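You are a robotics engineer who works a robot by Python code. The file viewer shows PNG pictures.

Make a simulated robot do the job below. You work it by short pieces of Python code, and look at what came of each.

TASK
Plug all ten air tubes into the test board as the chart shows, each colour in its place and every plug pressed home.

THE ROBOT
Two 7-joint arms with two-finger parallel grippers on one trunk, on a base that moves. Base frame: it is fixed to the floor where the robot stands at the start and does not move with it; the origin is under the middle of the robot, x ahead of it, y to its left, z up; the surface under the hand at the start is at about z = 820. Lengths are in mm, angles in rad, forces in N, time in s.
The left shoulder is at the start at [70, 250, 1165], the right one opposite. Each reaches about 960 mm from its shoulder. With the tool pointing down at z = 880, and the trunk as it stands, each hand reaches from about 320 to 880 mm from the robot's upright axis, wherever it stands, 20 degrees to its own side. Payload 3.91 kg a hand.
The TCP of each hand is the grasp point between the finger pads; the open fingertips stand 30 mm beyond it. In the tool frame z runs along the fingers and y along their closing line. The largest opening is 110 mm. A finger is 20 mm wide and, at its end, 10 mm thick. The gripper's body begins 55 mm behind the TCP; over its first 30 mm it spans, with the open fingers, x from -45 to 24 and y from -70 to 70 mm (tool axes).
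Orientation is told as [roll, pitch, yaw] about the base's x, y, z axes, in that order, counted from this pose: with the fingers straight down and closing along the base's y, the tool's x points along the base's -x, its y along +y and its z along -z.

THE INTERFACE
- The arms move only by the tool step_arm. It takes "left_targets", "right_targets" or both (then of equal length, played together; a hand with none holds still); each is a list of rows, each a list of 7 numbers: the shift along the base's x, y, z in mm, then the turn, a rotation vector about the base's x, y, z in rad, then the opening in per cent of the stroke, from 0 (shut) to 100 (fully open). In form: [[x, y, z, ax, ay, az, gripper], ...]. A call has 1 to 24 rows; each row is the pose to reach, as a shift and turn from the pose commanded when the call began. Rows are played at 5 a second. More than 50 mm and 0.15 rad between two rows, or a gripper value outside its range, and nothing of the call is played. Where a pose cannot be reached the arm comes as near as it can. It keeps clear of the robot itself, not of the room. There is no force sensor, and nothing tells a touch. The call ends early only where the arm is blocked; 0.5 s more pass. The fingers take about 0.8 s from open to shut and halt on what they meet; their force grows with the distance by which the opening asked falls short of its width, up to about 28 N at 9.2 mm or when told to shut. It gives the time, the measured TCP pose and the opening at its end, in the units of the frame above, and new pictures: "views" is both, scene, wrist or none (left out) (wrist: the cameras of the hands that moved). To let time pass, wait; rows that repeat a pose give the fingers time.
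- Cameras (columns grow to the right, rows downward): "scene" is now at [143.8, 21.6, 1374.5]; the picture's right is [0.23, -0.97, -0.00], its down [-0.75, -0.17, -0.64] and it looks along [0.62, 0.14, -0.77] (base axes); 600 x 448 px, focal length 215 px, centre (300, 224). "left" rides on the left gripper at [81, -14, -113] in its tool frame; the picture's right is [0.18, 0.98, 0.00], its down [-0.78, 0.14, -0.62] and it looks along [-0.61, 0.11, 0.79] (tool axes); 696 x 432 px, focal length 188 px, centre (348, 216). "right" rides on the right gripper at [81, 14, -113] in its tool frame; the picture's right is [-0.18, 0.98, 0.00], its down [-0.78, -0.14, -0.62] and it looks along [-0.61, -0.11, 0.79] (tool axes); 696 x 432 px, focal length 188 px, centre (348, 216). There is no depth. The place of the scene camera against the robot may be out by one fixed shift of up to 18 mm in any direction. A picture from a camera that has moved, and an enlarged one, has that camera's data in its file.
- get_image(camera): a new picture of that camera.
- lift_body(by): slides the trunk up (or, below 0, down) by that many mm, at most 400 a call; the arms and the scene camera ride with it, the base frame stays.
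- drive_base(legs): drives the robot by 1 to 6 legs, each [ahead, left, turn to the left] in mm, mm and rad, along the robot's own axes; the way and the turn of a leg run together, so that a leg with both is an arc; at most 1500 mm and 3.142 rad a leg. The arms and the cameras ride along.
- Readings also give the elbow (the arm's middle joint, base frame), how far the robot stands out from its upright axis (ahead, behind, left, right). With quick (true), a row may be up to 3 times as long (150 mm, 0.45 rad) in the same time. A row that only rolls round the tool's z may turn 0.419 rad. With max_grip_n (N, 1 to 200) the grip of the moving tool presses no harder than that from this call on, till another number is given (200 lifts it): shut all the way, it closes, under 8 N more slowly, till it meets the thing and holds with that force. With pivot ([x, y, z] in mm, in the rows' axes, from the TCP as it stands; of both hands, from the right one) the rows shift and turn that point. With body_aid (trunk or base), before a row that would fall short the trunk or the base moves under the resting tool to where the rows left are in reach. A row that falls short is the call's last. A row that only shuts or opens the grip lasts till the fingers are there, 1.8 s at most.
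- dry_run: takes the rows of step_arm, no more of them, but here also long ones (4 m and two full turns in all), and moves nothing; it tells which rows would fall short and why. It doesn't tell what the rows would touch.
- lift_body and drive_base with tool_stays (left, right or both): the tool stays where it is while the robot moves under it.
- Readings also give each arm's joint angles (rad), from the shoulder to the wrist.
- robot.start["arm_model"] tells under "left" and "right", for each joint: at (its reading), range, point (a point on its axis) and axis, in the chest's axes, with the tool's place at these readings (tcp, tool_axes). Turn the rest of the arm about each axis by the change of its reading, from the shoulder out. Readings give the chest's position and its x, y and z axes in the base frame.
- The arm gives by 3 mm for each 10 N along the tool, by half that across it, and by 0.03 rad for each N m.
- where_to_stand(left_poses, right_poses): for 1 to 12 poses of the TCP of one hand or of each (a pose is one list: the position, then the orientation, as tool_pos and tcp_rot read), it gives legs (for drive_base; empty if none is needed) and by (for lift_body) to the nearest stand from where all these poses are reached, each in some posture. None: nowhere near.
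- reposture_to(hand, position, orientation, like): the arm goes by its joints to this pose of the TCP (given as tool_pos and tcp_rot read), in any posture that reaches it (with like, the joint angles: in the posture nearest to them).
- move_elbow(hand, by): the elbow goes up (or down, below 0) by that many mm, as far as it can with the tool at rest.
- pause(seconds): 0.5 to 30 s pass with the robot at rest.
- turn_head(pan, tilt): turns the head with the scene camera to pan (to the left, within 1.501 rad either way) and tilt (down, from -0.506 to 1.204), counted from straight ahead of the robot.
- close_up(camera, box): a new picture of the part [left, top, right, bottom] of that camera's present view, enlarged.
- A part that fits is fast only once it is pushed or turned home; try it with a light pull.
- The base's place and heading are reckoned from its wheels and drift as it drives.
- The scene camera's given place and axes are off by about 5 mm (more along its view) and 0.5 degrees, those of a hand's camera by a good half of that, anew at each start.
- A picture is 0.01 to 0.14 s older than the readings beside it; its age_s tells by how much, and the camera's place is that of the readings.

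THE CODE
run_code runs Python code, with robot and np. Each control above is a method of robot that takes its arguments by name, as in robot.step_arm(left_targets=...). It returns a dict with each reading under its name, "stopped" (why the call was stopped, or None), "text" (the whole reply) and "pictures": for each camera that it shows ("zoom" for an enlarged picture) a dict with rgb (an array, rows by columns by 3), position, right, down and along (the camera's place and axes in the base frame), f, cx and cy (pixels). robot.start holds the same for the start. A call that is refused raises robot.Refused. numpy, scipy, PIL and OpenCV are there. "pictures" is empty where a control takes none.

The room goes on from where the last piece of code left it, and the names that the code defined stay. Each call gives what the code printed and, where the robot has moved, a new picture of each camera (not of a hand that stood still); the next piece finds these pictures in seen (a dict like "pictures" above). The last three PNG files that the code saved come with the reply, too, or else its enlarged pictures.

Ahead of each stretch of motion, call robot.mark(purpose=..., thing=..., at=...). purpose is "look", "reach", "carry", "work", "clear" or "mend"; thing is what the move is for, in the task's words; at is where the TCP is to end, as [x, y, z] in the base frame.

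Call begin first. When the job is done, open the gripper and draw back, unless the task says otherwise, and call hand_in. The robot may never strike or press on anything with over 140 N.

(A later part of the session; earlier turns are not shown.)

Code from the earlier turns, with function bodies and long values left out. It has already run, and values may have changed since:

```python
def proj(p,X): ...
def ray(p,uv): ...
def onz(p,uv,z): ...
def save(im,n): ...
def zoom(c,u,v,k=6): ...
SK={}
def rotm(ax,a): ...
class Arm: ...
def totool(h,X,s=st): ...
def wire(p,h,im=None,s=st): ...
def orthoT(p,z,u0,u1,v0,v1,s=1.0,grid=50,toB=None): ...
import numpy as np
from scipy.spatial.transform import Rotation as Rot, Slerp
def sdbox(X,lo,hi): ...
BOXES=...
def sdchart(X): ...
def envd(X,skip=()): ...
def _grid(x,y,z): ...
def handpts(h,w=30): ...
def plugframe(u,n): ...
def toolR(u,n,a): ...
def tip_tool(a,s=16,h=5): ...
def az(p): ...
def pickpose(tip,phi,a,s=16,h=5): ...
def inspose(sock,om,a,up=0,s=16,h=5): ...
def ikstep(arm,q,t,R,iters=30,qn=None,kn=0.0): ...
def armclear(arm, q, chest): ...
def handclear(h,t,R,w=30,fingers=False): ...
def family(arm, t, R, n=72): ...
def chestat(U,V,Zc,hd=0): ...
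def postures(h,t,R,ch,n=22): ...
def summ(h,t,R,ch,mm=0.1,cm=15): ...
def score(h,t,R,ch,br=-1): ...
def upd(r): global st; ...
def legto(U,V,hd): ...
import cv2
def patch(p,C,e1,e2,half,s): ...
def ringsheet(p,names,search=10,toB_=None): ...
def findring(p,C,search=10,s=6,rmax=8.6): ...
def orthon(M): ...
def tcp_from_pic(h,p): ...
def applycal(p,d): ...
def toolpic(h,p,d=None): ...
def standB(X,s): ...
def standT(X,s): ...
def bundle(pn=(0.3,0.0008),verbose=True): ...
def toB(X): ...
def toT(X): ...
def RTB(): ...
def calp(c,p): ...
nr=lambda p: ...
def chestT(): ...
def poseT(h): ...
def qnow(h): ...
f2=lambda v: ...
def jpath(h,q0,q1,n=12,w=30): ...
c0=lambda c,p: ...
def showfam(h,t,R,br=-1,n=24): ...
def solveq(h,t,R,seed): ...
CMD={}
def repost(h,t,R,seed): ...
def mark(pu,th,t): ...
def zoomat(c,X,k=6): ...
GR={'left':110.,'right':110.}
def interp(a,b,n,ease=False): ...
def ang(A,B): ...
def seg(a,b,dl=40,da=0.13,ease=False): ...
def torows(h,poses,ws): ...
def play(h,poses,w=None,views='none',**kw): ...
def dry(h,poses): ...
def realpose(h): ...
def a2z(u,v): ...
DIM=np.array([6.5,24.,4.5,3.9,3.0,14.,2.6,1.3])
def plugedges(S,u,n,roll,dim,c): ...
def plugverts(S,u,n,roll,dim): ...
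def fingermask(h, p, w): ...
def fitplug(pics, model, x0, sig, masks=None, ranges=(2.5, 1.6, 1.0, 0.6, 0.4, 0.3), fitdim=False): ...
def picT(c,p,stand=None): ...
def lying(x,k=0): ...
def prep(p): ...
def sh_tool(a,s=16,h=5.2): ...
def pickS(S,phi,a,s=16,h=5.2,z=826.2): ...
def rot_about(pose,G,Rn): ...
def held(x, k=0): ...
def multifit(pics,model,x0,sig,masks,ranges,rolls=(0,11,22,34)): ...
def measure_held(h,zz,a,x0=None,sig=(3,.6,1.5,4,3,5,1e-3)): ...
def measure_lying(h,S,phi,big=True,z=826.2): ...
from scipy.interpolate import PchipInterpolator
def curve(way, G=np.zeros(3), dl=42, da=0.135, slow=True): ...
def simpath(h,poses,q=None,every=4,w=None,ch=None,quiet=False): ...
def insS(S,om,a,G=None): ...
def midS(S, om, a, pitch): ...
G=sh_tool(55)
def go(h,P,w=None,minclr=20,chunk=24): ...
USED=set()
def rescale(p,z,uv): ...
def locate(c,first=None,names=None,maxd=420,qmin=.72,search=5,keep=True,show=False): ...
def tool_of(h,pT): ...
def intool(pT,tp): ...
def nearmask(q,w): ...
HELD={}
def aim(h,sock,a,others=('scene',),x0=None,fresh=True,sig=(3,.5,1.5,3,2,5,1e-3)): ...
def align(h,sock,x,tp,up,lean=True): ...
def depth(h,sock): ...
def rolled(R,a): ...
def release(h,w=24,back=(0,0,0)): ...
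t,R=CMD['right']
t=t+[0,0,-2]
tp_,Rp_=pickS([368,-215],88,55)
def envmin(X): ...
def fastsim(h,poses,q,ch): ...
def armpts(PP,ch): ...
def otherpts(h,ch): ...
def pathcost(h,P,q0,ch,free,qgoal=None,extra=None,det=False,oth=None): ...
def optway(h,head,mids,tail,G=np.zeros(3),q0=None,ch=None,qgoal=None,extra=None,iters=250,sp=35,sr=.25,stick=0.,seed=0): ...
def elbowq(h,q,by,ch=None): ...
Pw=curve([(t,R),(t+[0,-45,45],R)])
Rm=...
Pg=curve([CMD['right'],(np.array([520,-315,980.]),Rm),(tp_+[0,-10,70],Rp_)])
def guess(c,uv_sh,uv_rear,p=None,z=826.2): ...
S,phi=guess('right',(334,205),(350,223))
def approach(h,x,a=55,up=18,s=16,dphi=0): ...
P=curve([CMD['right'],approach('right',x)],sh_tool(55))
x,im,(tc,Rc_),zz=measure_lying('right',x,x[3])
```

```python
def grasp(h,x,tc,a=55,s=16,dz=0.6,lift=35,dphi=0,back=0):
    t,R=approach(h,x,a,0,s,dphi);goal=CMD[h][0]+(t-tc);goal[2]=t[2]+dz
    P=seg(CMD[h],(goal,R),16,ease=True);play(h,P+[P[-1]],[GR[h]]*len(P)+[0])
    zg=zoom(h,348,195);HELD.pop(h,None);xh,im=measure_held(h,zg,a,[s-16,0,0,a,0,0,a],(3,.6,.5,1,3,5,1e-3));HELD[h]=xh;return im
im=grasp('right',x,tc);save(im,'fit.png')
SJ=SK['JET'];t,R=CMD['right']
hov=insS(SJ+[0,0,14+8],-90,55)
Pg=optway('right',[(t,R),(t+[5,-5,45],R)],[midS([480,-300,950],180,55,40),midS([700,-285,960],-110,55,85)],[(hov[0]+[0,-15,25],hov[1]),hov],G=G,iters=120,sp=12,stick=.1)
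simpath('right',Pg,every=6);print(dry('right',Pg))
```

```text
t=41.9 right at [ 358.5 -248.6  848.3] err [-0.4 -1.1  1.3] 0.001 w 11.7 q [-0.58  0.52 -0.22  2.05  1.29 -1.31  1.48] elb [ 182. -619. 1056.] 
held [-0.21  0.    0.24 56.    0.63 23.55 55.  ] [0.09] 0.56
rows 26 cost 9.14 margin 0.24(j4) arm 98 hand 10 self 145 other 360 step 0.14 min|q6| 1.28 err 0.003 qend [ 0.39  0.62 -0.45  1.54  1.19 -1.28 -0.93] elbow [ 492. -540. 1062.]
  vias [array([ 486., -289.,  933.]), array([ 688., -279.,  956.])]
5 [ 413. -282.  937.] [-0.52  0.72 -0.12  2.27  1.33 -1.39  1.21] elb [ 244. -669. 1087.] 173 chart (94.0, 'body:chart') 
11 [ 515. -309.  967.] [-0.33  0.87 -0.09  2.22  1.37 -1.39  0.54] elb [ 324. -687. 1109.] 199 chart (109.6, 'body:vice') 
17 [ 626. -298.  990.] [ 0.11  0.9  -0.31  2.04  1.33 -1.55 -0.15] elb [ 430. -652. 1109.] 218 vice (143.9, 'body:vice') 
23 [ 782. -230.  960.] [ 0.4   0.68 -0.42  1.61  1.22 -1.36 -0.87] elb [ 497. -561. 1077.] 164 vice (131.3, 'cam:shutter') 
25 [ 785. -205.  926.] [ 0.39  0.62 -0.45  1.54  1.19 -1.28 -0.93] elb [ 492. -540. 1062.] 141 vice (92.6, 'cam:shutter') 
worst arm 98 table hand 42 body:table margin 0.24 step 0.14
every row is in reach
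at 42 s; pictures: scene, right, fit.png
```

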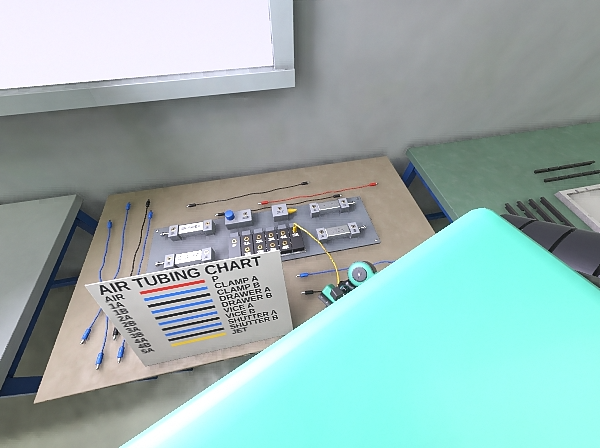

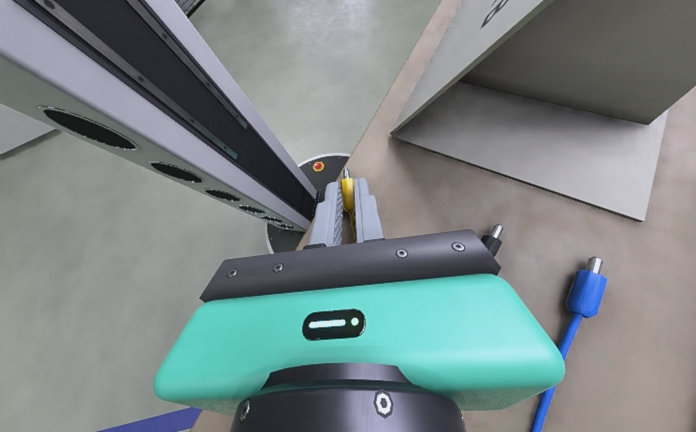

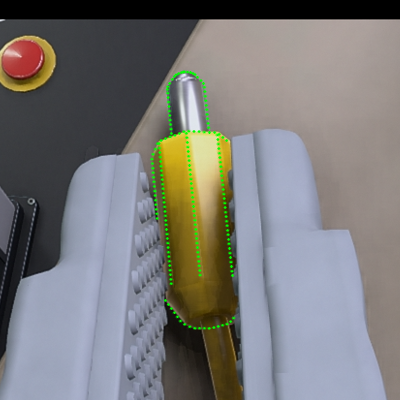

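```python
mark('carry','yellow tube',insS(SJ,-90,55)[0])
go('right',Pg)
x,tp,im,zr=aim('right','JET',55);save(im,'fit.png');z_=zoom('scene',305,235,4);save(z_['rgb'],'g.png')
```

```text
t=45.5 right at [ 533.  -308.6  970.7] err [ 0.6 -1.1 -0.9] 0.007 w 11.8 q [-0.27  0.9  -0.12  2.21  1.38 -1.42  0.44] elb [ 343. -687. 1114.] 
   predicted [-0.25  0.89 -0.13  2.2   1.37 -1.42  0.44]
t=48.9 right at [ 784.3 -206.   926.4] err [-0.8 -0.7  0.1] 0.007 w 11.8 q [ 0.38  0.63 -0.45  1.57  1.19 -1.27 -0.91] elb [ 489. -544. 1066.] 
   predicted [ 0.39  0.62 -0.45  1.55  1.19 -1.28 -0.92]
right sockets ['P', '1A', '2A', '3A', '4A', '1B', '2B', '3B', 'JET'] corr [ 0.46 -1.77  0.59 -0.37  2.39  1.15] res [0.3 0.4 0.9 0.3 0.1 0.6 0.1 0.4 0.6]
scene sockets ['P', '1A', '2A', '3A', '4A', '1B', '2B', '3B', '4B', 'CA', 'CB', 'DA', 'DB', 'AIR', 'JET', 'SA', 'SB', 'VA', 'VB'] corr [-0.01 -0.32 -0.03  0.04  0.58  0.27] res [0.2 0.2 0.4 0.3 0.3 0.2 0.2 0.1 0.3 0.1 0.5 0.  0.3 0.1 0.3 0.3 0.6 0.1 0.4]
held [-0.11  0.15 -0.27 54.99  0.98 23.26 55.  ] [0.05 0.21] 1.01
tip-socket [-1.2  -0.05  6.93] lean deg [-1.04 -0.09] true-cmd [-0.86 -0.26 -1.36] [-1.44  1.11 -5.08]
at 49 s; pictures: scene, right, fit.png, g.png
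```

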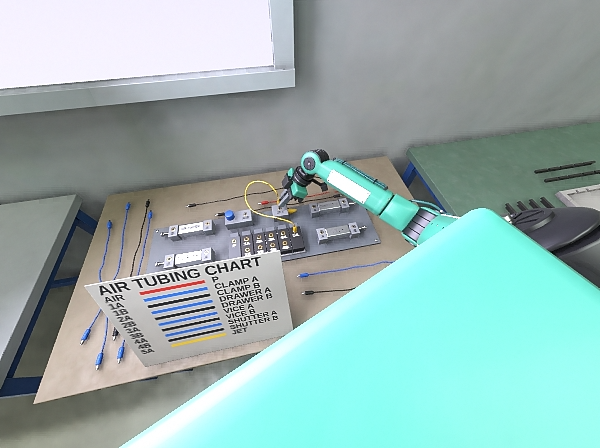

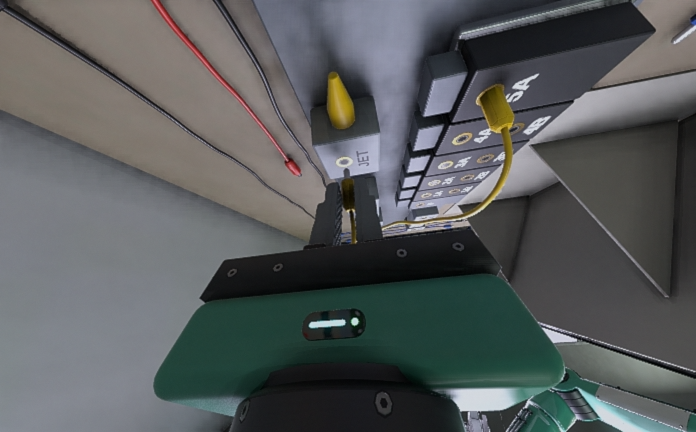

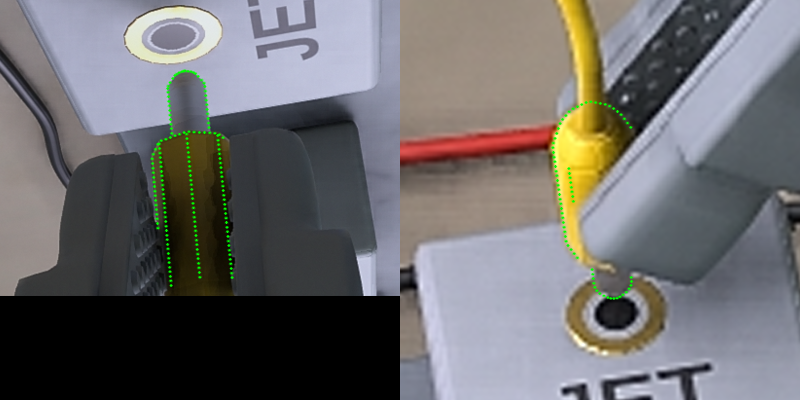

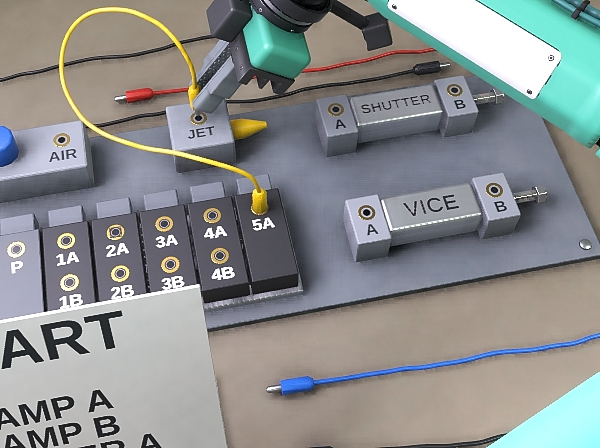

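```python
def press(h,sock,x,tp,over=7.0):
    HELD[h]=x;g1=align(h,sock,x,tp,2.0);g2=(g1[0]+[0,0,-2-DIM[5]-over],g1[1])
    play(h,[g1,g1]+interp(g1,g2,5));USED.add(sock)
    i0,tp0=depth(h,sock);Sx=held(x)[0];gap=(tp0[0]+tp0[1]@Sx-SK[sock])[2]
    if gap>0.3: save(i0,'g.png');print('NOT HOME',gap);return None
    bias=(tp[0]-CMD0[0])[2] if False else BIAS
    neutral=np.r_[CMD[h][0][:2],tp0[0][2]-bias];R=CMD[h][1]
    play(h,interp(CMD[h],(neutral+[0,0,1.8],R),2));i1,tp1=depth(h,sock)
    print('pull moved it',round((tp1[0]+tp1[1]@Sx-tp0[0]-tp0[1]@Sx)[2],2));save(np.hstack([i0,i1]),'g.png');return neutral,R
mark('work','yellow tube',insS(SJ,-90,55)[0])
BIAS=(tp[0]-CMD['right'][0])[2]
neu=press('right','JET',x,tp)
```

```text
t=50.5 right at [ 785.4 -205.2  905.1] err [-0.4  0.1  6.5] 0.007 w 11.8 q [ 0.37  0.62 -0.45  1.52  1.19 -1.23 -0.96] elb [ 486. -540. 1059.] 
right sockets ['1A', '3A', '4A', '1B', '2B', '3B'] corr [ 0.75 -1.18  0.53  0.74  1.19 -2.05] res [0.6 0.4 0.3 0.4 0.3 0.3]
  shoulder-socket (by hand pose) [ 0.18  0.04 -0.3 ] true-cmd [-0.67 -0.55  5.15]
t=51.3 right at [ 785.5 -204.8  905.3] err [-0.2  0.4 -1.6] 0.007 w 12.0 q [ 0.37  0.62 -0.46  1.53  1.18 -1.24 -0.95] elb [ 489. -542. 1056.] 
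right sockets ['1A', '3A', '4A', '1B', '2B', '3B'] corr [ 1.58 -1.16 -1.3  -1.06  2.77 -0.23] res [0.5 0.2 0.4 0.4 0.3 0.2]
  shoulder-socket (by hand pose) [ 0.21  0.11 -0.24] true-cmd [-0.53 -0.13 -2.89]
pull moved it 0.06
at 51 s; pictures: scene, right, g.png
```

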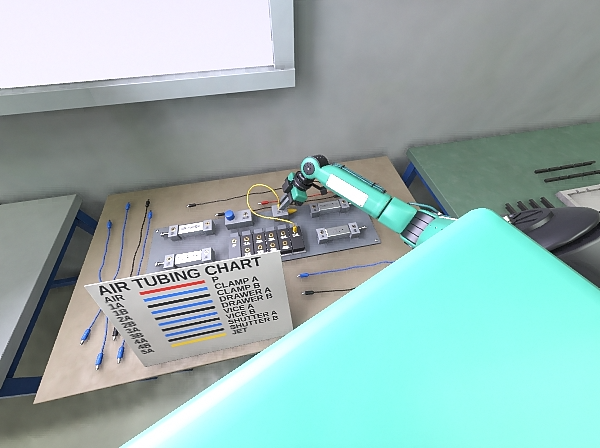

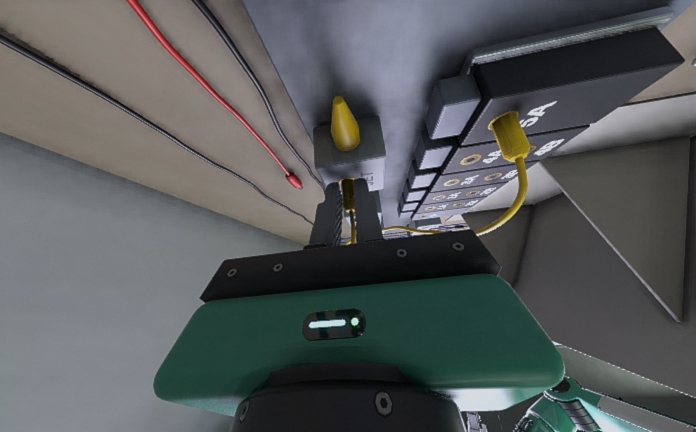

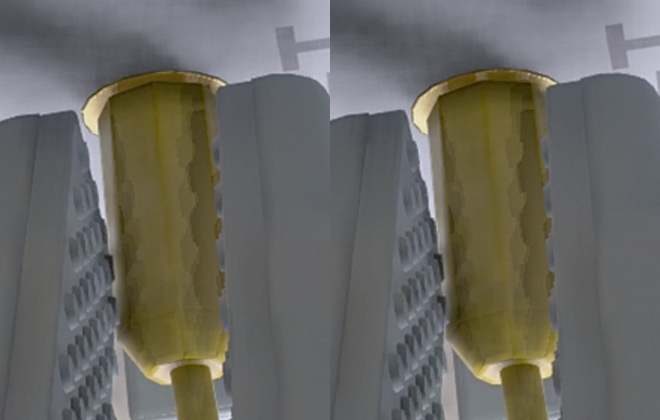

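```python
def withdraw(h,neu,d,w=24):
    t,R=neu;Pw=curve([(t,R),(t+np.array(d,float),R)]);play(h,[(t,R),(t,R)]+Pw,[0,w]+[w]*len(Pw))
mark('clear','yellow tube',neu[0]+[0,-50,50]);withdraw('right',neu,[0,-50,50])
zl=zoom('left',120,70,3);zs=zoom('scene',275,215,4)
save(np.hstack([zl['rgb'],zs['rgb'][:432]]),'g.png')
```

```text
t=53.2 right at [ 785.9 -257.1  954.3] err [ 0.2 -1.8 -0.8] 0.008 w 23.9 q [ 0.34  0.73 -0.37  1.63  1.28 -1.31 -0.94] elb [ 482. -585. 1082.]
at 53 s; pictures: scene, right, g.png
```

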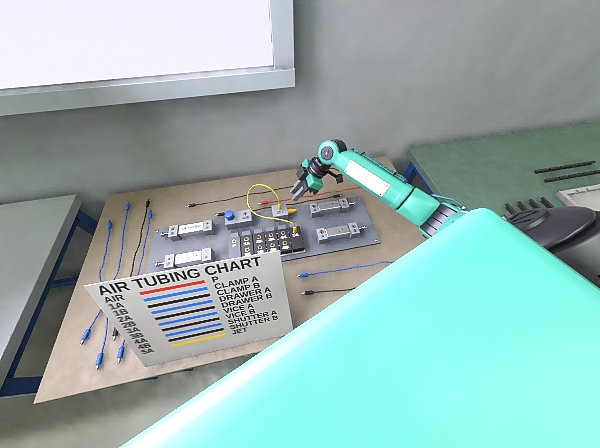

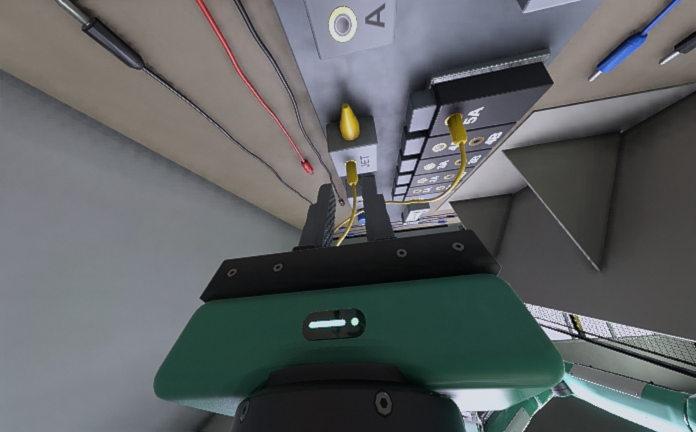

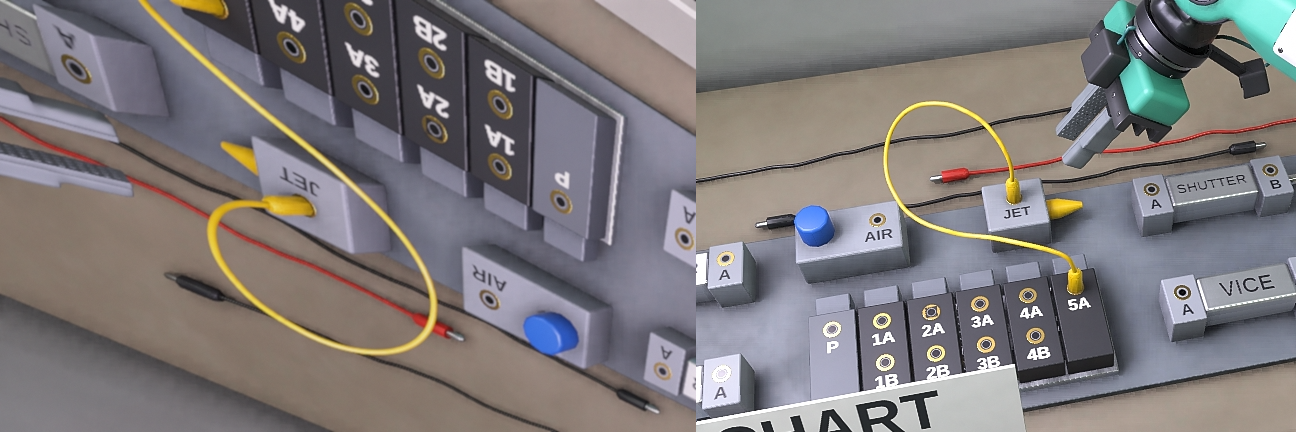

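```python
def dens(poly,n=120):
    poly=np.array(poly,float);s=np.r_[0,np.cumsum(np.linalg.norm(np.diff(poly,axis=0),axis=1))];return PchipInterpolator(s,poly)(np.linspace(0,s[-1],n))
def trace3d(p1,a,p2,b,n=100):
    A=np.array([ray(p1,u)[1] for u in dens(a,n)]);B=np.array([ray(p2,u)[1] for u in dens(b,n)]);c1,c2=p1['position'],p2['position']
    Nn=np.cross(A[:,None],B[None]);C=np.abs(Nn@(c2-c1))/np.linalg.norm(Nn,axis=-1);Dm=np.full((n+1,n+1),1e9);Dm[0,0]=0
    for i in range(n):
        for j in range(n):Dm[i+1,j+1]=C[i,j]+min(Dm[i,j],Dm[i,j+1]+1,Dm[i+1,j]+1)
    i=j=n;out=[]
    while i>0 and j>0:
        s=np.linalg.lstsq(np.stack([A[i-1],-B[j-1]],1),c2-c1,rcond=None)[0];out.append((c1+A[i-1]*s[0]+c2+B[j-1]*s[1])/2)
        k=np.argmin([Dm[i-1,j-1],Dm[i-1,j]+1,Dm[i,j-1]+1]);i,j=[(i-1,j-1),(i-1,j),(i,j-1)][k]
    X=np.array(out[::-1]);return dens(X[::4],30)
TUBES={}
sa=[(1075,268),(1066,249),(1030,241),(970,234),(920,219),(890,185),(886,150),(900,115),(935,102),(975,115),(1003,147),(1013,180)]
la=[(155,10),(200,52),(300,140),(380,212),(425,275),(432,320),(400,350),(350,350),(270,315),(218,262),(215,220),(240,204),(266,203)]
TUBES['yel']=trace3d(picT('scene',zs),np.array(sa[1:])-[696,0],picT('left',zl),la);print(TUBES['yel'][::2].round(0),np.linalg.norm(np.diff(TUBES['yel'],axis=0),axis=1).sum())
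```

```text
[[ 689. -219.  909.]
 [ 708. -222.  882.]
 [ 729. -200.  869.]
 [ 734. -170.  878.]
 [ 731. -144.  894.]
 [ 744. -113.  897.]
 [ 766.  -88.  897.]
 [ 793.  -73.  905.]
 [ 824.  -73.  915.]
 [ 837.  -86.  942.]
 [ 847. -116.  950.]
 [ 831. -131.  968.]
 [ 813. -151.  974.]
 [ 805. -173.  951.]
 [ 786. -183.  927.]] 477.9851978437861
at 53 s; pictures: none, as the robot has not moved
```

```python
def drawboxes(q,boxes,sc=1):
    im=cv2.resize(q['rgb'],None,fx=sc,fy=sc,interpolation=cv2.INTER_CUBIC)
    for (xs,ys,zs_),col in boxes:
        uv=proj(q,_grid(xs,ys,zs_))*sc
        for i in range(8):
            for j in range(i):
                if bin(i^j).count('1')==1: cv2.line(im,tuple(uv[i].astype(int)),tuple(uv[j].astype(int)),col,1,cv2.LINE_AA)
    return im
zr=robot.get_image(camera='right')['pictures']['right'];tp=tool_of('right',locate('right',keep=False)(zr))
t,R=tp;z1=zoomat('scene',t-R[:,2]*80);fs=locate('scene',keep=False);q=intool(fs(z1),tp)
bx=[(([-14,14],[-56,56],[-55,-72]),(255,0,0)),(([-23,23],[-62,62],[-72,-107]),(255,255,0)),(([-45,-22],[-20,20],[-58,-100]),(0,0,255))]
save(drawboxes(q,bx,2)[50:800,150:1100],'g.png')
```

```text
right sockets ['1A', '2A', '3A', '4A', '1B', '2B', '4B'] corr [ 1.03 -0.94 -1.18  1.57 -0.03 -0.78] res [0.2 0.4 0.3 0.1 0.3 0.2 0.4]
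scene sockets ['P', '1A', '2A', '3A', '4A', '1B', '2B', '3B', '4B', 'CA', 'CB', 'DA', 'DB', 'AIR', 'SA', 'SB', 'VA', 'VB'] corr [ 0.07 -0.36 -0.36  0.05  0.48  0.19] res [0.2 0.2 0.2 0.1 0.3 0.  0.2 0.1 0.3 0.1 0.4 0.1 0.1 0.1 0.2 0.3 0.4 0.1]
at 53 s; pictures: g.png
```

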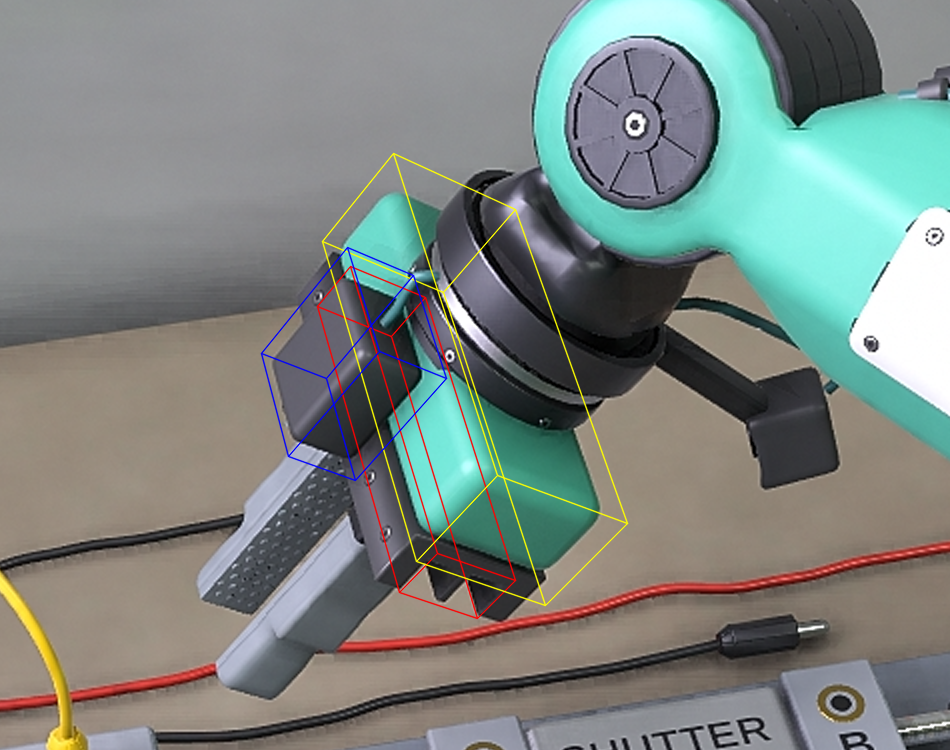

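```python
lib13=r'''
def handpts(h,w=30):
    sg=1 if h=='right' else -1
    ax=np.array([[-0.18*sg,0.98,0],[-0.78,-0.14*sg,-0.62],[-0.61,-0.11*sg,0.79]])
    fing=_grid([-10,10],[-w/2-10,w/2+10],[30,10,-15,-35])
    body=np.vstack([_grid([-24,24],np.linspace(-60,60,7),[-55,-78,-100]),_grid([-45],[-20,0,20],[-56,-78,-100])])
    camb=np.vstack([_grid([-14,14],[-14,14],[0,-30])@ax+np.array([81,14*sg,-113]),[[65,10*sg,-135]]])
    th=np.linspace(0,2*np.pi,9)[:-1];ring=np.stack([46*np.cos(th),46*np.sin(th),np.full(8,-135)],1)
    return fing,np.vstack([body,ring]),camb
def tubedist(h,P,skip=(),w=26):
    if not [k for k in TUBES if k not in skip]: return np.full(len(P),999.)
    X=np.vstack([v for k,v in TUBES.items() if k not in skip]);out=[];sg=1 if h=='right' else -1
    for t,R in P:
        Y=(X-t)@R
        d=np.minimum.reduce([sdbox(Y,[-10,-w/2-12,-55],[10,w/2+12,30]),sdbox(Y,[-24,-60,-100],[24,60,-55]),sdbox(Y,[-45,-20,-100],[0,20,-56]),sdbox(Y,[-46,-46,-240],[46,46,-100]),sdbox(Y,[45,sg*14-16,-150],[110,sg*14+16,-103]),sdbox(Y,[-8,-7,20],[14,7,52])])
        out.append(d.min())
    return np.array(out)
def tubecost(h,m=25,skip=()): return lambda P,Q:(np.clip(m-tubedist(h,P,skip),0,None)**2).sum()/300
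def plugline(n): return SK[n]+np.array([[0,0,z] for z in(5,15,28,40)])
'''
open('lib13.py','w').write(lib13);exec(lib13)
TUBES['yel']=np.vstack([plugline('5A'),dens([[677,-225,905],[695,-205,908],[725,-155,900],[746,-113,898],[793,-73,905],[825,-78,920],[843,-105,948],[831,-131,968],[813,-151,972],[795,-175,950],[786,-184,915]],30),plugline('JET')])
def lookplug(c,S,phi,z=826.2):
    zz=zoomat(c,np.array([S[0],S[1],z])-az(phi)*7);p=locate(c,keep=False)(zz) if c=='scene' else picT(c,zz);x=[S[0],S[1],z,phi,0,22.5]
    x,rms,im=fitplug([p],lying,x,[8,8,.01,10,.1,1],None,ranges=(6,4,3,2,1.2,.8,.5));print(c,'plug',f2(x),f2(rms));return x,im
xr,im=lookplug('scene',[861,-119.5],90);save(im,'fit.png')
for a,dp in((55,0),(55,12),(50,8),(50,12)):
    g=approach('right',xr,a,0,16,dp);print(a,dp,handclear('right',*g,26),tubedist('right',[g]).round(0))
g=approach('right',xr,55,22,16,12);t,R=CMD['right']
Rm=Rot.from_matrix([rolled(R,100),rolled(g[1],-80)]).mean().as_matrix()
Pg=optway('right',[(t,R)],[(np.array([840,-290,985.]),Rm)],[(g[0]+[12,-50,35],g[1]),g],extra=tubecost('right'),iters=120,sp=20);print(tubedist('right',Pg).round(0));print(dry('right',Pg))
```

```text
scene sockets ['P', '1A', '2A', '3A', '4A', '1B', '2B', '3B', '4B', 'CA', 'CB', 'DA', 'DB', 'AIR', 'SA', 'SB', 'VA', 'VB'] corr [ 0.08 -0.36 -0.36  0.06  0.48  0.19] res [0.2 0.2 0.2 0.1 0.3 0.  0.2 0.1 0.3 0.1 0.4 0.1 0.1 0.1 0.2 0.3 0.3 0.1]
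scene plug [ 859.9  -116.7   826.2    90.23   -0.     17.37] [0.32]
55 0 (-5.7, 'body:jet') [15.]
55 12 (5.3, 'body:jet') [28.]
50 8 (0.9, 'body:jet') [22.]
50 12 (4.1, 'body:jet') [26.]
rows 26 cost 4.65 margin 0.47(j6) arm 75 hand -1 self 184 other 360 step 0.11 min|q6| 1.32 err 0.002 qend [ 0.64  0.3  -0.25  0.78  1.37 -1.4   1.47] elbow [ 550. -402. 1063.]
  vias [array([ 828., -239.,  945.])]
[34. 32. 30. 29. 29. 30. 31. 30. 28. 28. 29. 32. 36. 40. 44. 47. 50. 54. 58. 57. 57. 58. 59. 58. 36. 28.]
every row is in reach
at 53 s; pictures: scene, fit.png
```

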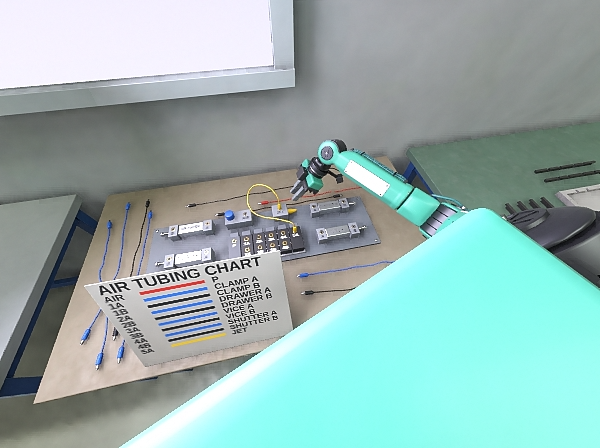

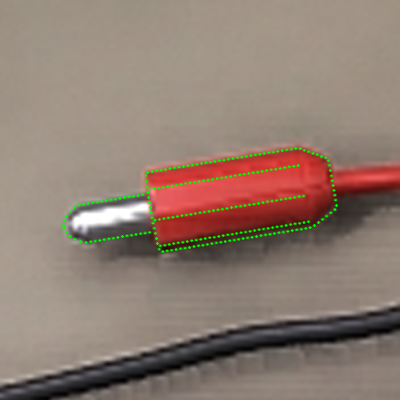

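```python
BOXES.update({'board':([584,-535,820],[817,308,826]),'valve':([604,-247,820],[718,19,865]),'clamp':([621,74,820],[669,228,867]),'drawer':([742,74,820],[790,228,867]),'rodc':([635,228,820],[655,274,856]),'rodd':([756,228,820],[776,274,856]),
'vice':([620,-456,820],[668,-303,867]),'shutter':([740,-456,820],[788,-303,867]),'rodv':([634,-502,820],[654,-456,856]),'rods':([754,-502,820],[774,-456,856]),'air':([751,-73,820],[807,26,870]),'knob':([766,-12,820],[798,20,893]),'jet':([751,-213,820],[807,-152,870]),'nozzle':([769,-246,820],[789,-213,858])})
print(handclear('right',*approach('right',xr,55,0,16,12),26))
Pg=curve([(t,R),(np.array([835,-265,965.]),Rm),(g[0]+[12,-50,35],g[1]),g]);pathcost('right',Pg,qnow('right'),chestT(),(Pg[0][0],Pg[-1][0]),det=True);print(tubedist('right',Pg).min());print(dry('right',Pg))
mark('reach','red tube',g[0]-[0,0,22]);go('right',Pg,21)
x,im,(tc,Rc_),zz=measure_lying('right',xr,xr[3]);save(np.hstack([im,zz['rgb'][:400]]),'fit.png')
```

```text
(13.6, 'body:jet')
rows 26 cost 5.01 margin 0.47(j6) arm 73 hand 2 self 183 other 999 step 0.12 min|q6| 1.32 err 0.003 qend [ 0.64  0.3  -0.23  0.78  1.36 -1.4   1.47] elbow [ 550. -400. 1063.]
28.332103331952656
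every row is in reach
t=56.2 right at [ 833.9 -265.3  965.1] err [ 0.5 -0.3  0.1] 0.007 w 20.5 q [ 0.42  0.61 -0.21  1.38  1.39 -1.46  0.44] elb [ 504. -537. 1066.] 
   predicted [ 0.43  0.6  -0.22  1.36  1.38 -1.47  0.43]
t=59.7 right at [ 865.2 -151.4  868. ] err [ 1.2 -0.2 -0.4] 0.001 w 20.5 q [ 0.62  0.3  -0.22  0.81  1.35 -1.41  1.48] elb [ 547. -402. 1058.] 
   predicted [ 0.64  0.3  -0.24  0.78  1.36 -1.4   1.47]
plug [ 862.56 -115.78  826.2    90.48   -0.1    18.89] [0.1] 0.6 free z 828.5 tcp(cam) [ 865.9 -150.6  867.8]
at 60 s; pictures: scene, right, fit.png
```

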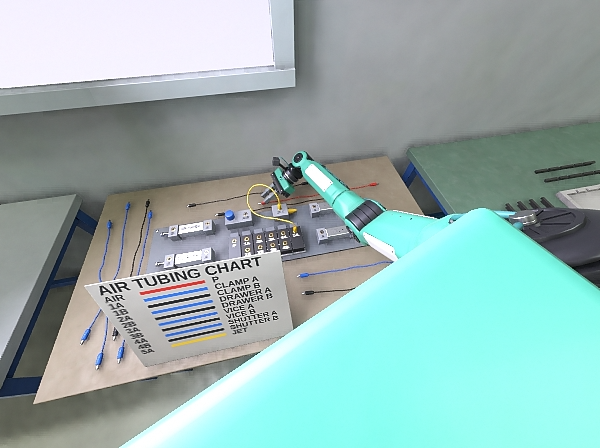

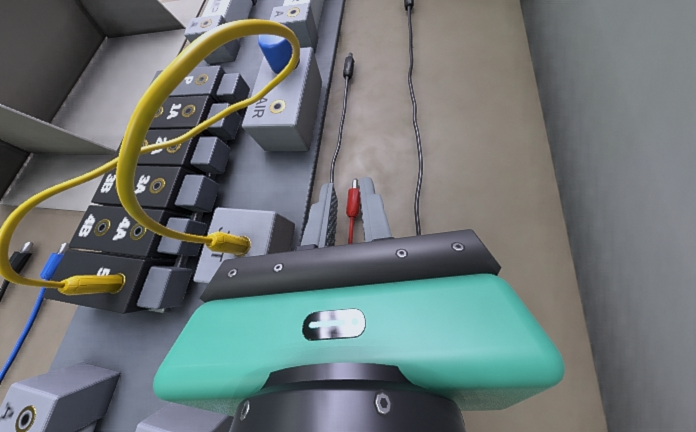

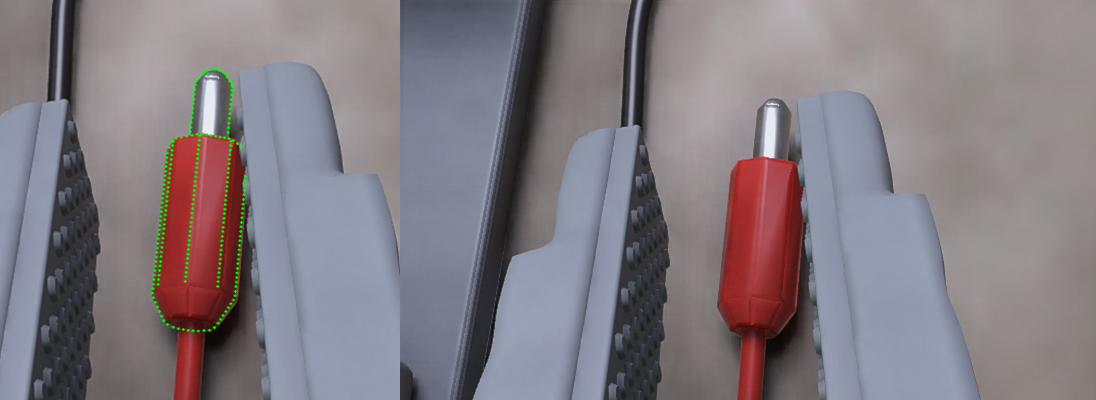

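```python
fr=locate('right');p=fr(zz);tp=tool_of('right',p);print('true',tp[0],'cmd',CMD['right'][0])
print('k1',onz(p,(233,110),822),onz(p,(236,10),822))
x2,rms,im,q=multifit([p],lying,x,[6,6,.01,8,.1,5],[fingermask('right',zz,20.5)],(1.5,1,.7,.5,.3));print(f2(x2))
fs=locate('scene',keep=False);z1=zoomat('scene',x2[:3]);x3,rms,im=fitplug([p,fs(z1)],lying,x2,[6,6,3,8,.1,5],[fingermask('right',zz,20.5),None],(1.5,1,.7,.5,.3));print(f2(x3),rms);save(im,'fit.png')
```

```text
right sockets ['P', '1A', '3A', '4A', '4B', 'CA', 'DA', 'AIR'] corr [-2.37  0.72  0.78 -1.18  1.42 -0.37] res [1.2 0.7 0.8 0.2 1.  0.9 0.1 0.6]
true [ 863.6 -151.4  867.2] cmd [ 864.  -151.1  868.4]
k1 [ 834.4 -104.1  822. ] [832.3 -84.  822. ]
[ 860.78 -117.01  826.2    90.98   -0.17   59.85]
scene sockets ['P', '1A', '2A', '3A', '4A', '1B', '2B', '3B', '4B', 'CA', 'CB', 'DA', 'DB', 'AIR', 'SA', 'VA'] corr [-0.03 -0.21 -0.07  0.17  0.65  0.14] res [0.2 0.2 0.3 0.1 0.2 0.1 0.2 0.1 0.4 0.1 0.4 0.  0.1 0.1 0.3 0.3]
[ 860.46 -116.83  825.79   90.55   -0.27   63.61] [0.10014438464739096, 0.36869934379489183]
at 60 s; pictures: fit.png
```

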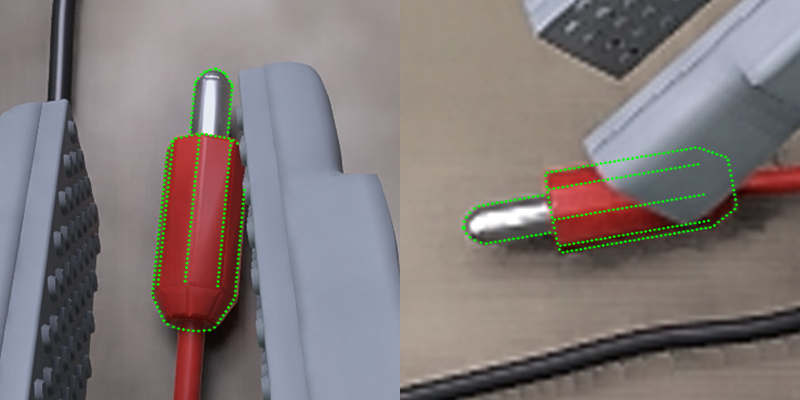

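```python
im=grasp('right',x3,tp[0],dphi=12,dz=1.0);save(im,'fit.png')
t,R=CMD['right'];SA_=SK['AIR']
for om in(180,-150,150,120):
    hov=insS(SA_+[0,0,22],om,55);home=insS(SA_,om,55);print(om,tubedist('right',[hov,home]).round(0),handclear('right',*home,24),summ('right',*home,chestT()))
```

```text
t=61.2 right at [ 864.8 -150.7  846.8] err [-0.2  0.2 -0.6] 0.005 w 11.6 q [ 0.65  0.28 -0.23  0.7   1.35 -1.4   1.4 ] elb [ 554. -392. 1066.] 
held [ 1.56  0.07  0.49 55.31 -0.18 21.9  55.  ] [0.05] 0.77
180 [-0.  4.] (67.1, 'body:knob') [+ 49..98 q5=-2.5 q7=-1.2][- 49..115 q5=0.6 q7=1.9]
-150 [-3. -5.] (66.6, 'body:jet') [+ 49..115 q5=-2.6 q7=-1.7][- 49..115 q5=0.5 q7=1.4]
150 [ 6. 11.] (46.8, 'body:knob') [+ 49..98 q5=-2.3 q7=-0.9][- 49..115 q5=0.8 q7=2.2]
120 [12. 20.] (42.6, 'body:knob') [+ 49..115 q5=-2.1 q7=-0.6][- 49..115 q5=1.1 q7=2.5]
at 61 s; pictures: scene, right, fit.png
```

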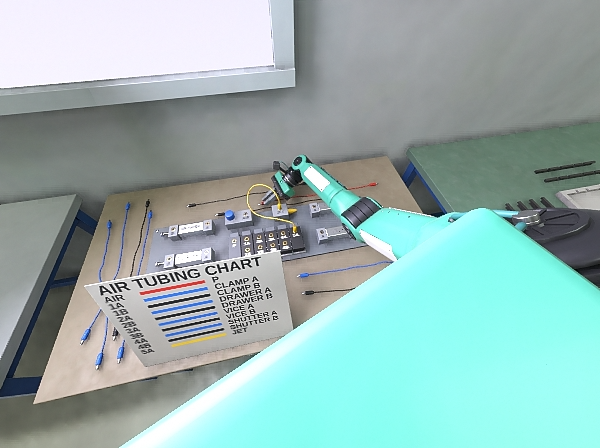

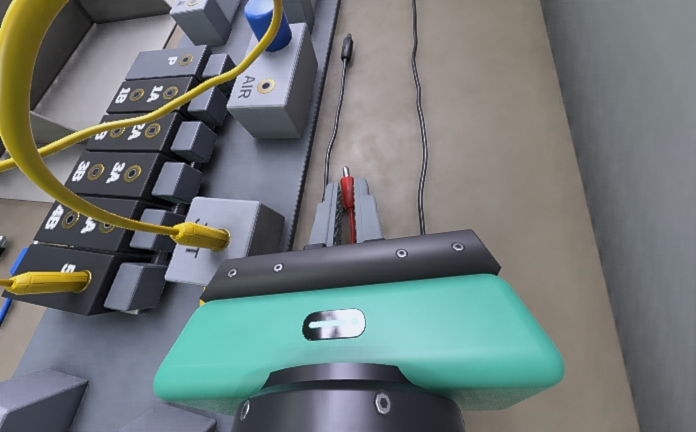

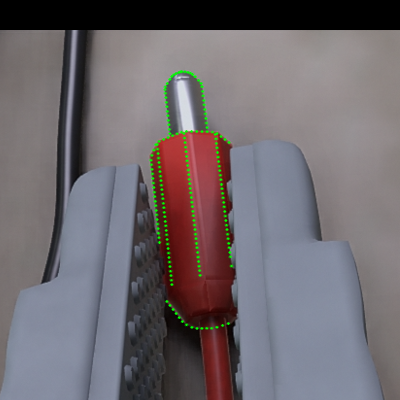

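```python
hov=insS(SA_+[0,0,22],140,55)
Pg=optway('right',[(t,R),(t+[12,-25,50],R)],[midS([885,-150,965],110,55,35),midS([830,-50,1000],130,55,80)],[(hov[0]+[-8,12,55],hov[1]),hov],G=G,extra=tubecost('right',25),iters=150,sp=20);print(tubedist('right',Pg).round(0));print(dry('right',Pg))
print(max(np.linalg.norm(t_+R_@G-[868,-610,826]) for t_,R_ in Pg))
```

```text
rows 20 cost 9.53 margin 0.11(j6) arm 58 hand 8 self 180 other 326 step 0.15 min|q6| 1.41 err 0.003 qend [ 0.86  0.19 -1.21  1.3   0.29 -1.81  1.98] elbow [ 587. -326. 1104.]
  vias [array([ 881., -132.,  990.]), array([839., -66., 974.])]
[37. 51. 52. 43. 31. 26. 30. 36. 38. 36. 33. 28. 27. 27. 30. 35. 45. 28. 11.  9.]
every row is in reach
585.3173020439466
at 61 s; pictures: scene
```

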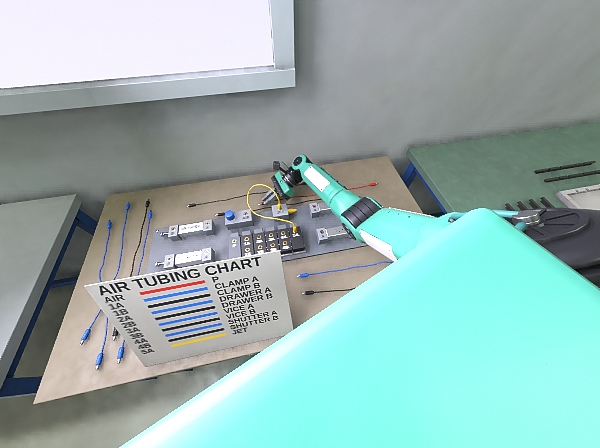

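```python
mark('carry','red tube',insS(SA_,140,55)[0])
go('right',Pg,chunk=12)
x,tp,im,zr=aim('right','AIR',55);save(im,'fit.png');z_=zoom('scene',290,205,3.3);save(z_['rgb'],'g.png')
```

```text
t=64.2 right at [ 875.3 -133.8 1028.9] err [ 0.4 -0.  -0.5] 0.008 w 11.6 q [ 0.85  0.41 -0.7   1.38  0.69 -1.71  2.07] elb [ 603. -417. 1127.] 
   predicted [ 0.86  0.41 -0.71  1.36  0.7  -1.7   2.06]
t=67.5 right at [770.9 -41.8 924.7] err [ 0.8 -2.  -1.6] 0.001 w 11.6 q [ 0.84  0.19 -1.19  1.32  0.28 -1.82  1.97] elb [ 586. -330. 1100.] 
   predicted [ 0.85  0.19 -1.2   1.3   0.28 -1.81  1.97]
right sockets ['1A', '2A', '3A', '4A', '2B', '3B', '4B', 'AIR', 'SA', 'VA'] corr [-1.43 -0.42 -2.19 -0.17  0.22 -0.42] res [0.2 0.5 0.4 0.3 0.1 0.2 0.3 0.3 0.1 0.1]
scene sockets ['P', '1A', '2A', '3A', '4A', '1B', '2B', '3B', '4B', 'CA', 'CB', 'DB', 'VA'] corr [ 0.06 -0.06 -0.09  0.27  0.53  0.14] res [0.1 0.1 0.2 0.1 0.1 0.2 0.2 0.1 0.2 0.3 0.2 0.1 0.2]
held [  1.78   0.16   0.25  54.39  -0.42 -15.52  55.  ] [0.04 0.07] 0.92
tip-socket [-1.45 -0.3   5.43] lean deg [-0.9   0.05] true-cmd [-1.02 -0.54 -0.95] [-0.42  2.92 -2.36]
at 68 s; pictures: scene, right, fit.png, g.png
```

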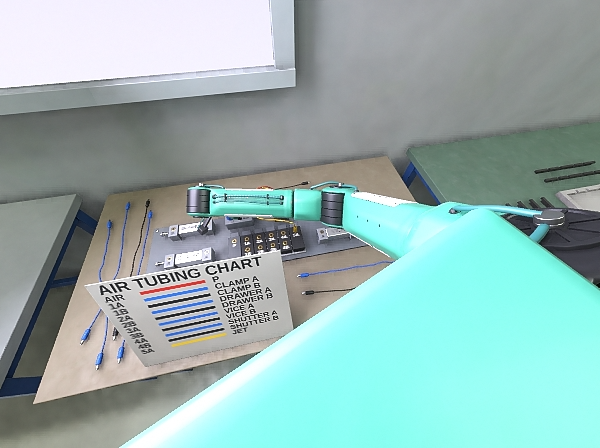

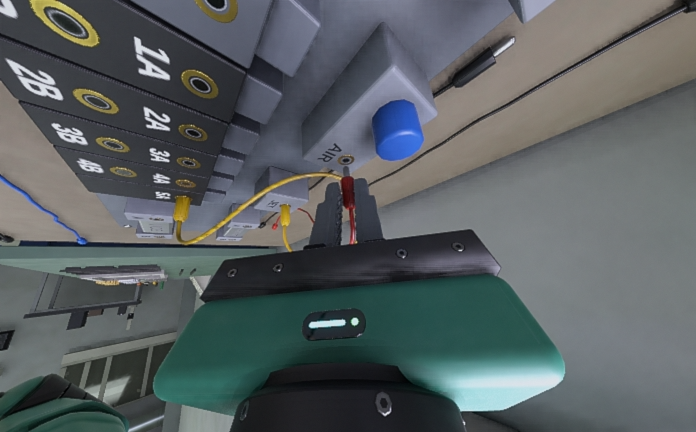

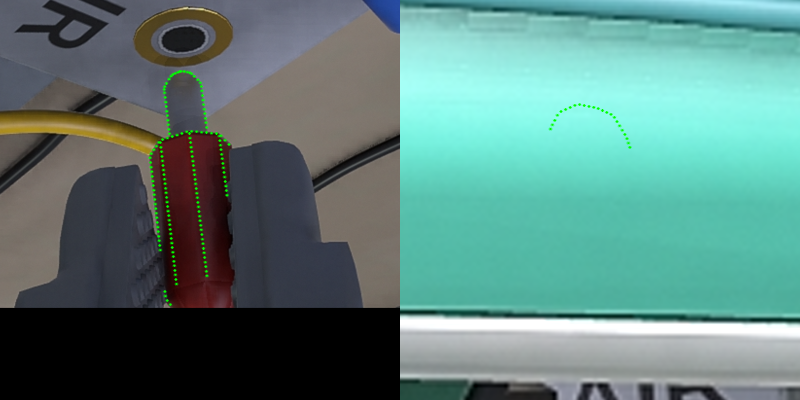

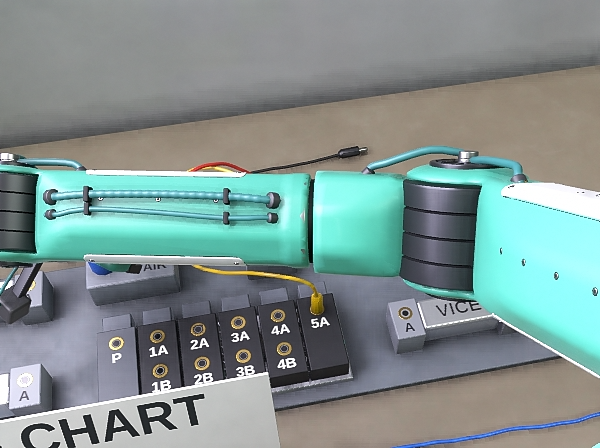

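```python
mark('work','red tube',insS(SA_,140,55)[0])
BIAS=(tp[0]-CMD['right'][0])[2]
neu=press('right','AIR',x,tp)
```

```text
t=69.3 right at [770.4 -38.4 906.4] err [-0.6  1.1  6.5] 0.011 w 11.6 q [ 0.84  0.18 -1.22  1.26  0.26 -1.78  1.99] elb [ 580. -326. 1099.] 
right sockets ['1A', '2A', '3A', '4A', '2B', '3B', '4B'] corr [-1.85 -0.59 -0.43  0.42  1.79 -0.83] res [0.4 0.5 0.2 0.  0.1 0.1 0.3]
  shoulder-socket (by hand pose) [ 0.51 -0.15  0.36] true-cmd [-0.84 -0.37  6.17]
NOT HOME 0.35551388548867635
at 69 s; pictures: scene, right, g.png
```

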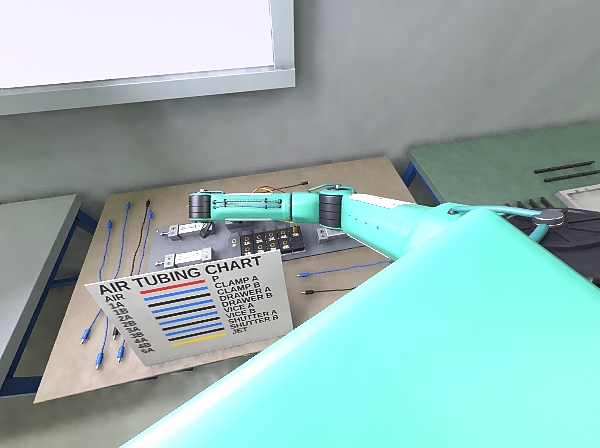

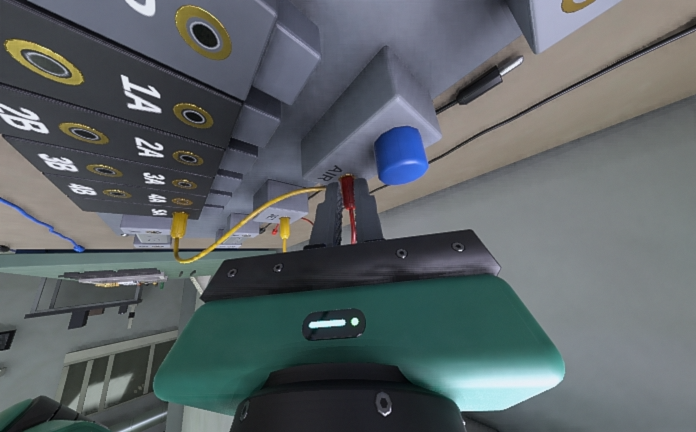

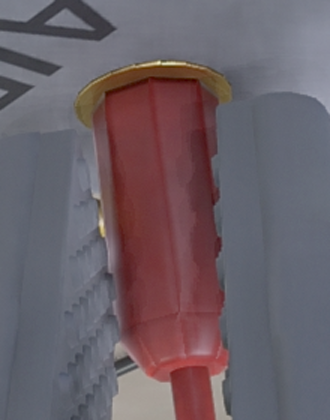

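```python
def finish(h,sock,more=0):
    Sx=held(HELD[h])[0];ims=[]
    if more:
        t,R=CMD[h];play(h,[(t+[0,0,-more],R)])
    i0,tp0=depth(h,sock)
    neutral=np.r_[CMD[h][0][:2],tp0[0][2]-BIAS];R=CMD[h][1]
    play(h,interp(CMD[h],(neutral+[0,0,1.8],R),2));i1,tp1=depth(h,sock)
    print('pull moved it',round((tp1[0]+tp1[1]@Sx-tp0[0]-tp0[1]@Sx)[2],2));save(np.hstack([i0,i1]),'g.png');return neutral,R
neu=finish('right','AIR',2)
```

```text
t=69.6 right at [770.2 -38.1 906.1] err [-0.8  1.4  8.2] 0.015 w 11.7 q [ 0.84  0.17 -1.22  1.26  0.26 -1.78  1.99] elb [ 580. -326. 1099.] 
right sockets ['1A', '2A', '3A', '4A', '2B', '3B', '4B'] corr [-2.   -1.1   0.61  0.08  0.09  0.03] res [0.5 0.5 0.3 0.2 0.2 0.1 0.3]
  shoulder-socket (by hand pose) [ 0.44  0.09 -0.  ] true-cmd [-1.04 -0.01  7.71]
t=70.6 right at [770.4 -38.5 906.3] err [-0.6  1.  -2.1] 0.008 w 11.8 q [ 0.83  0.18 -1.21  1.28  0.27 -1.78  1.99] elb [ 582. -326. 1096.] 
right sockets ['1A', '2A', '4A', '2B', '3B', '4B'] corr [-1.61 -1.49 -0.38 -0.88  0.59 -2.24] res [0.5 0.6 0.2 0.3 0.1 0.2]
  shoulder-socket (by hand pose) [ 0.13  0.27 -0.23] true-cmd [-0.87 -0.32 -2.59]
pull moved it -0.23
at 71 s; pictures: scene, g.png
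```

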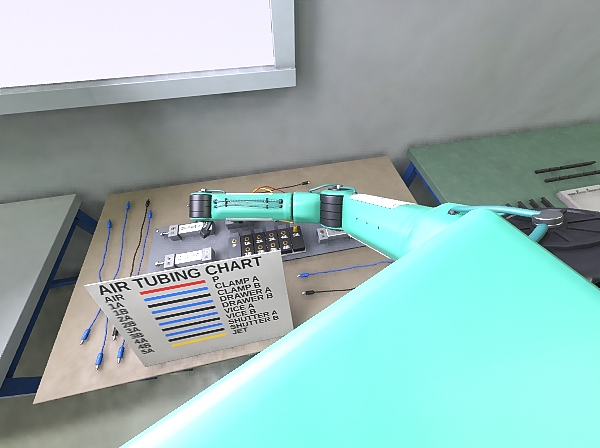

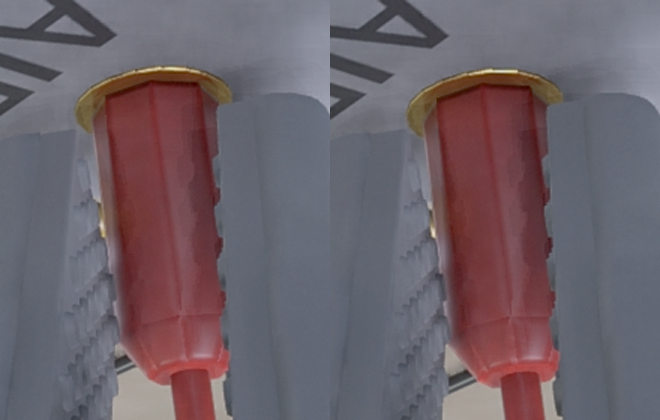

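```python
mark('clear','red tube',neu[0]+[-40,30,110]);withdraw('right',neu,[-40,30,110])
zl=zoom('left',120,70,3);zs=zoom('scene',300,205,3.3)
save(np.hstack([zl['rgb'],zs['rgb'][:432]]),'g.png')
```

```text
t=72.5 right at [ 732.   -11.1 1016.9] err [ 1.  -1.6  0.3] 0.002 w 23.7 q [ 0.99  0.18 -1.28  1.48  0.45 -2.02  2.09] elb [ 614. -312. 1147.]
at 73 s; pictures: scene, right, g.png
```

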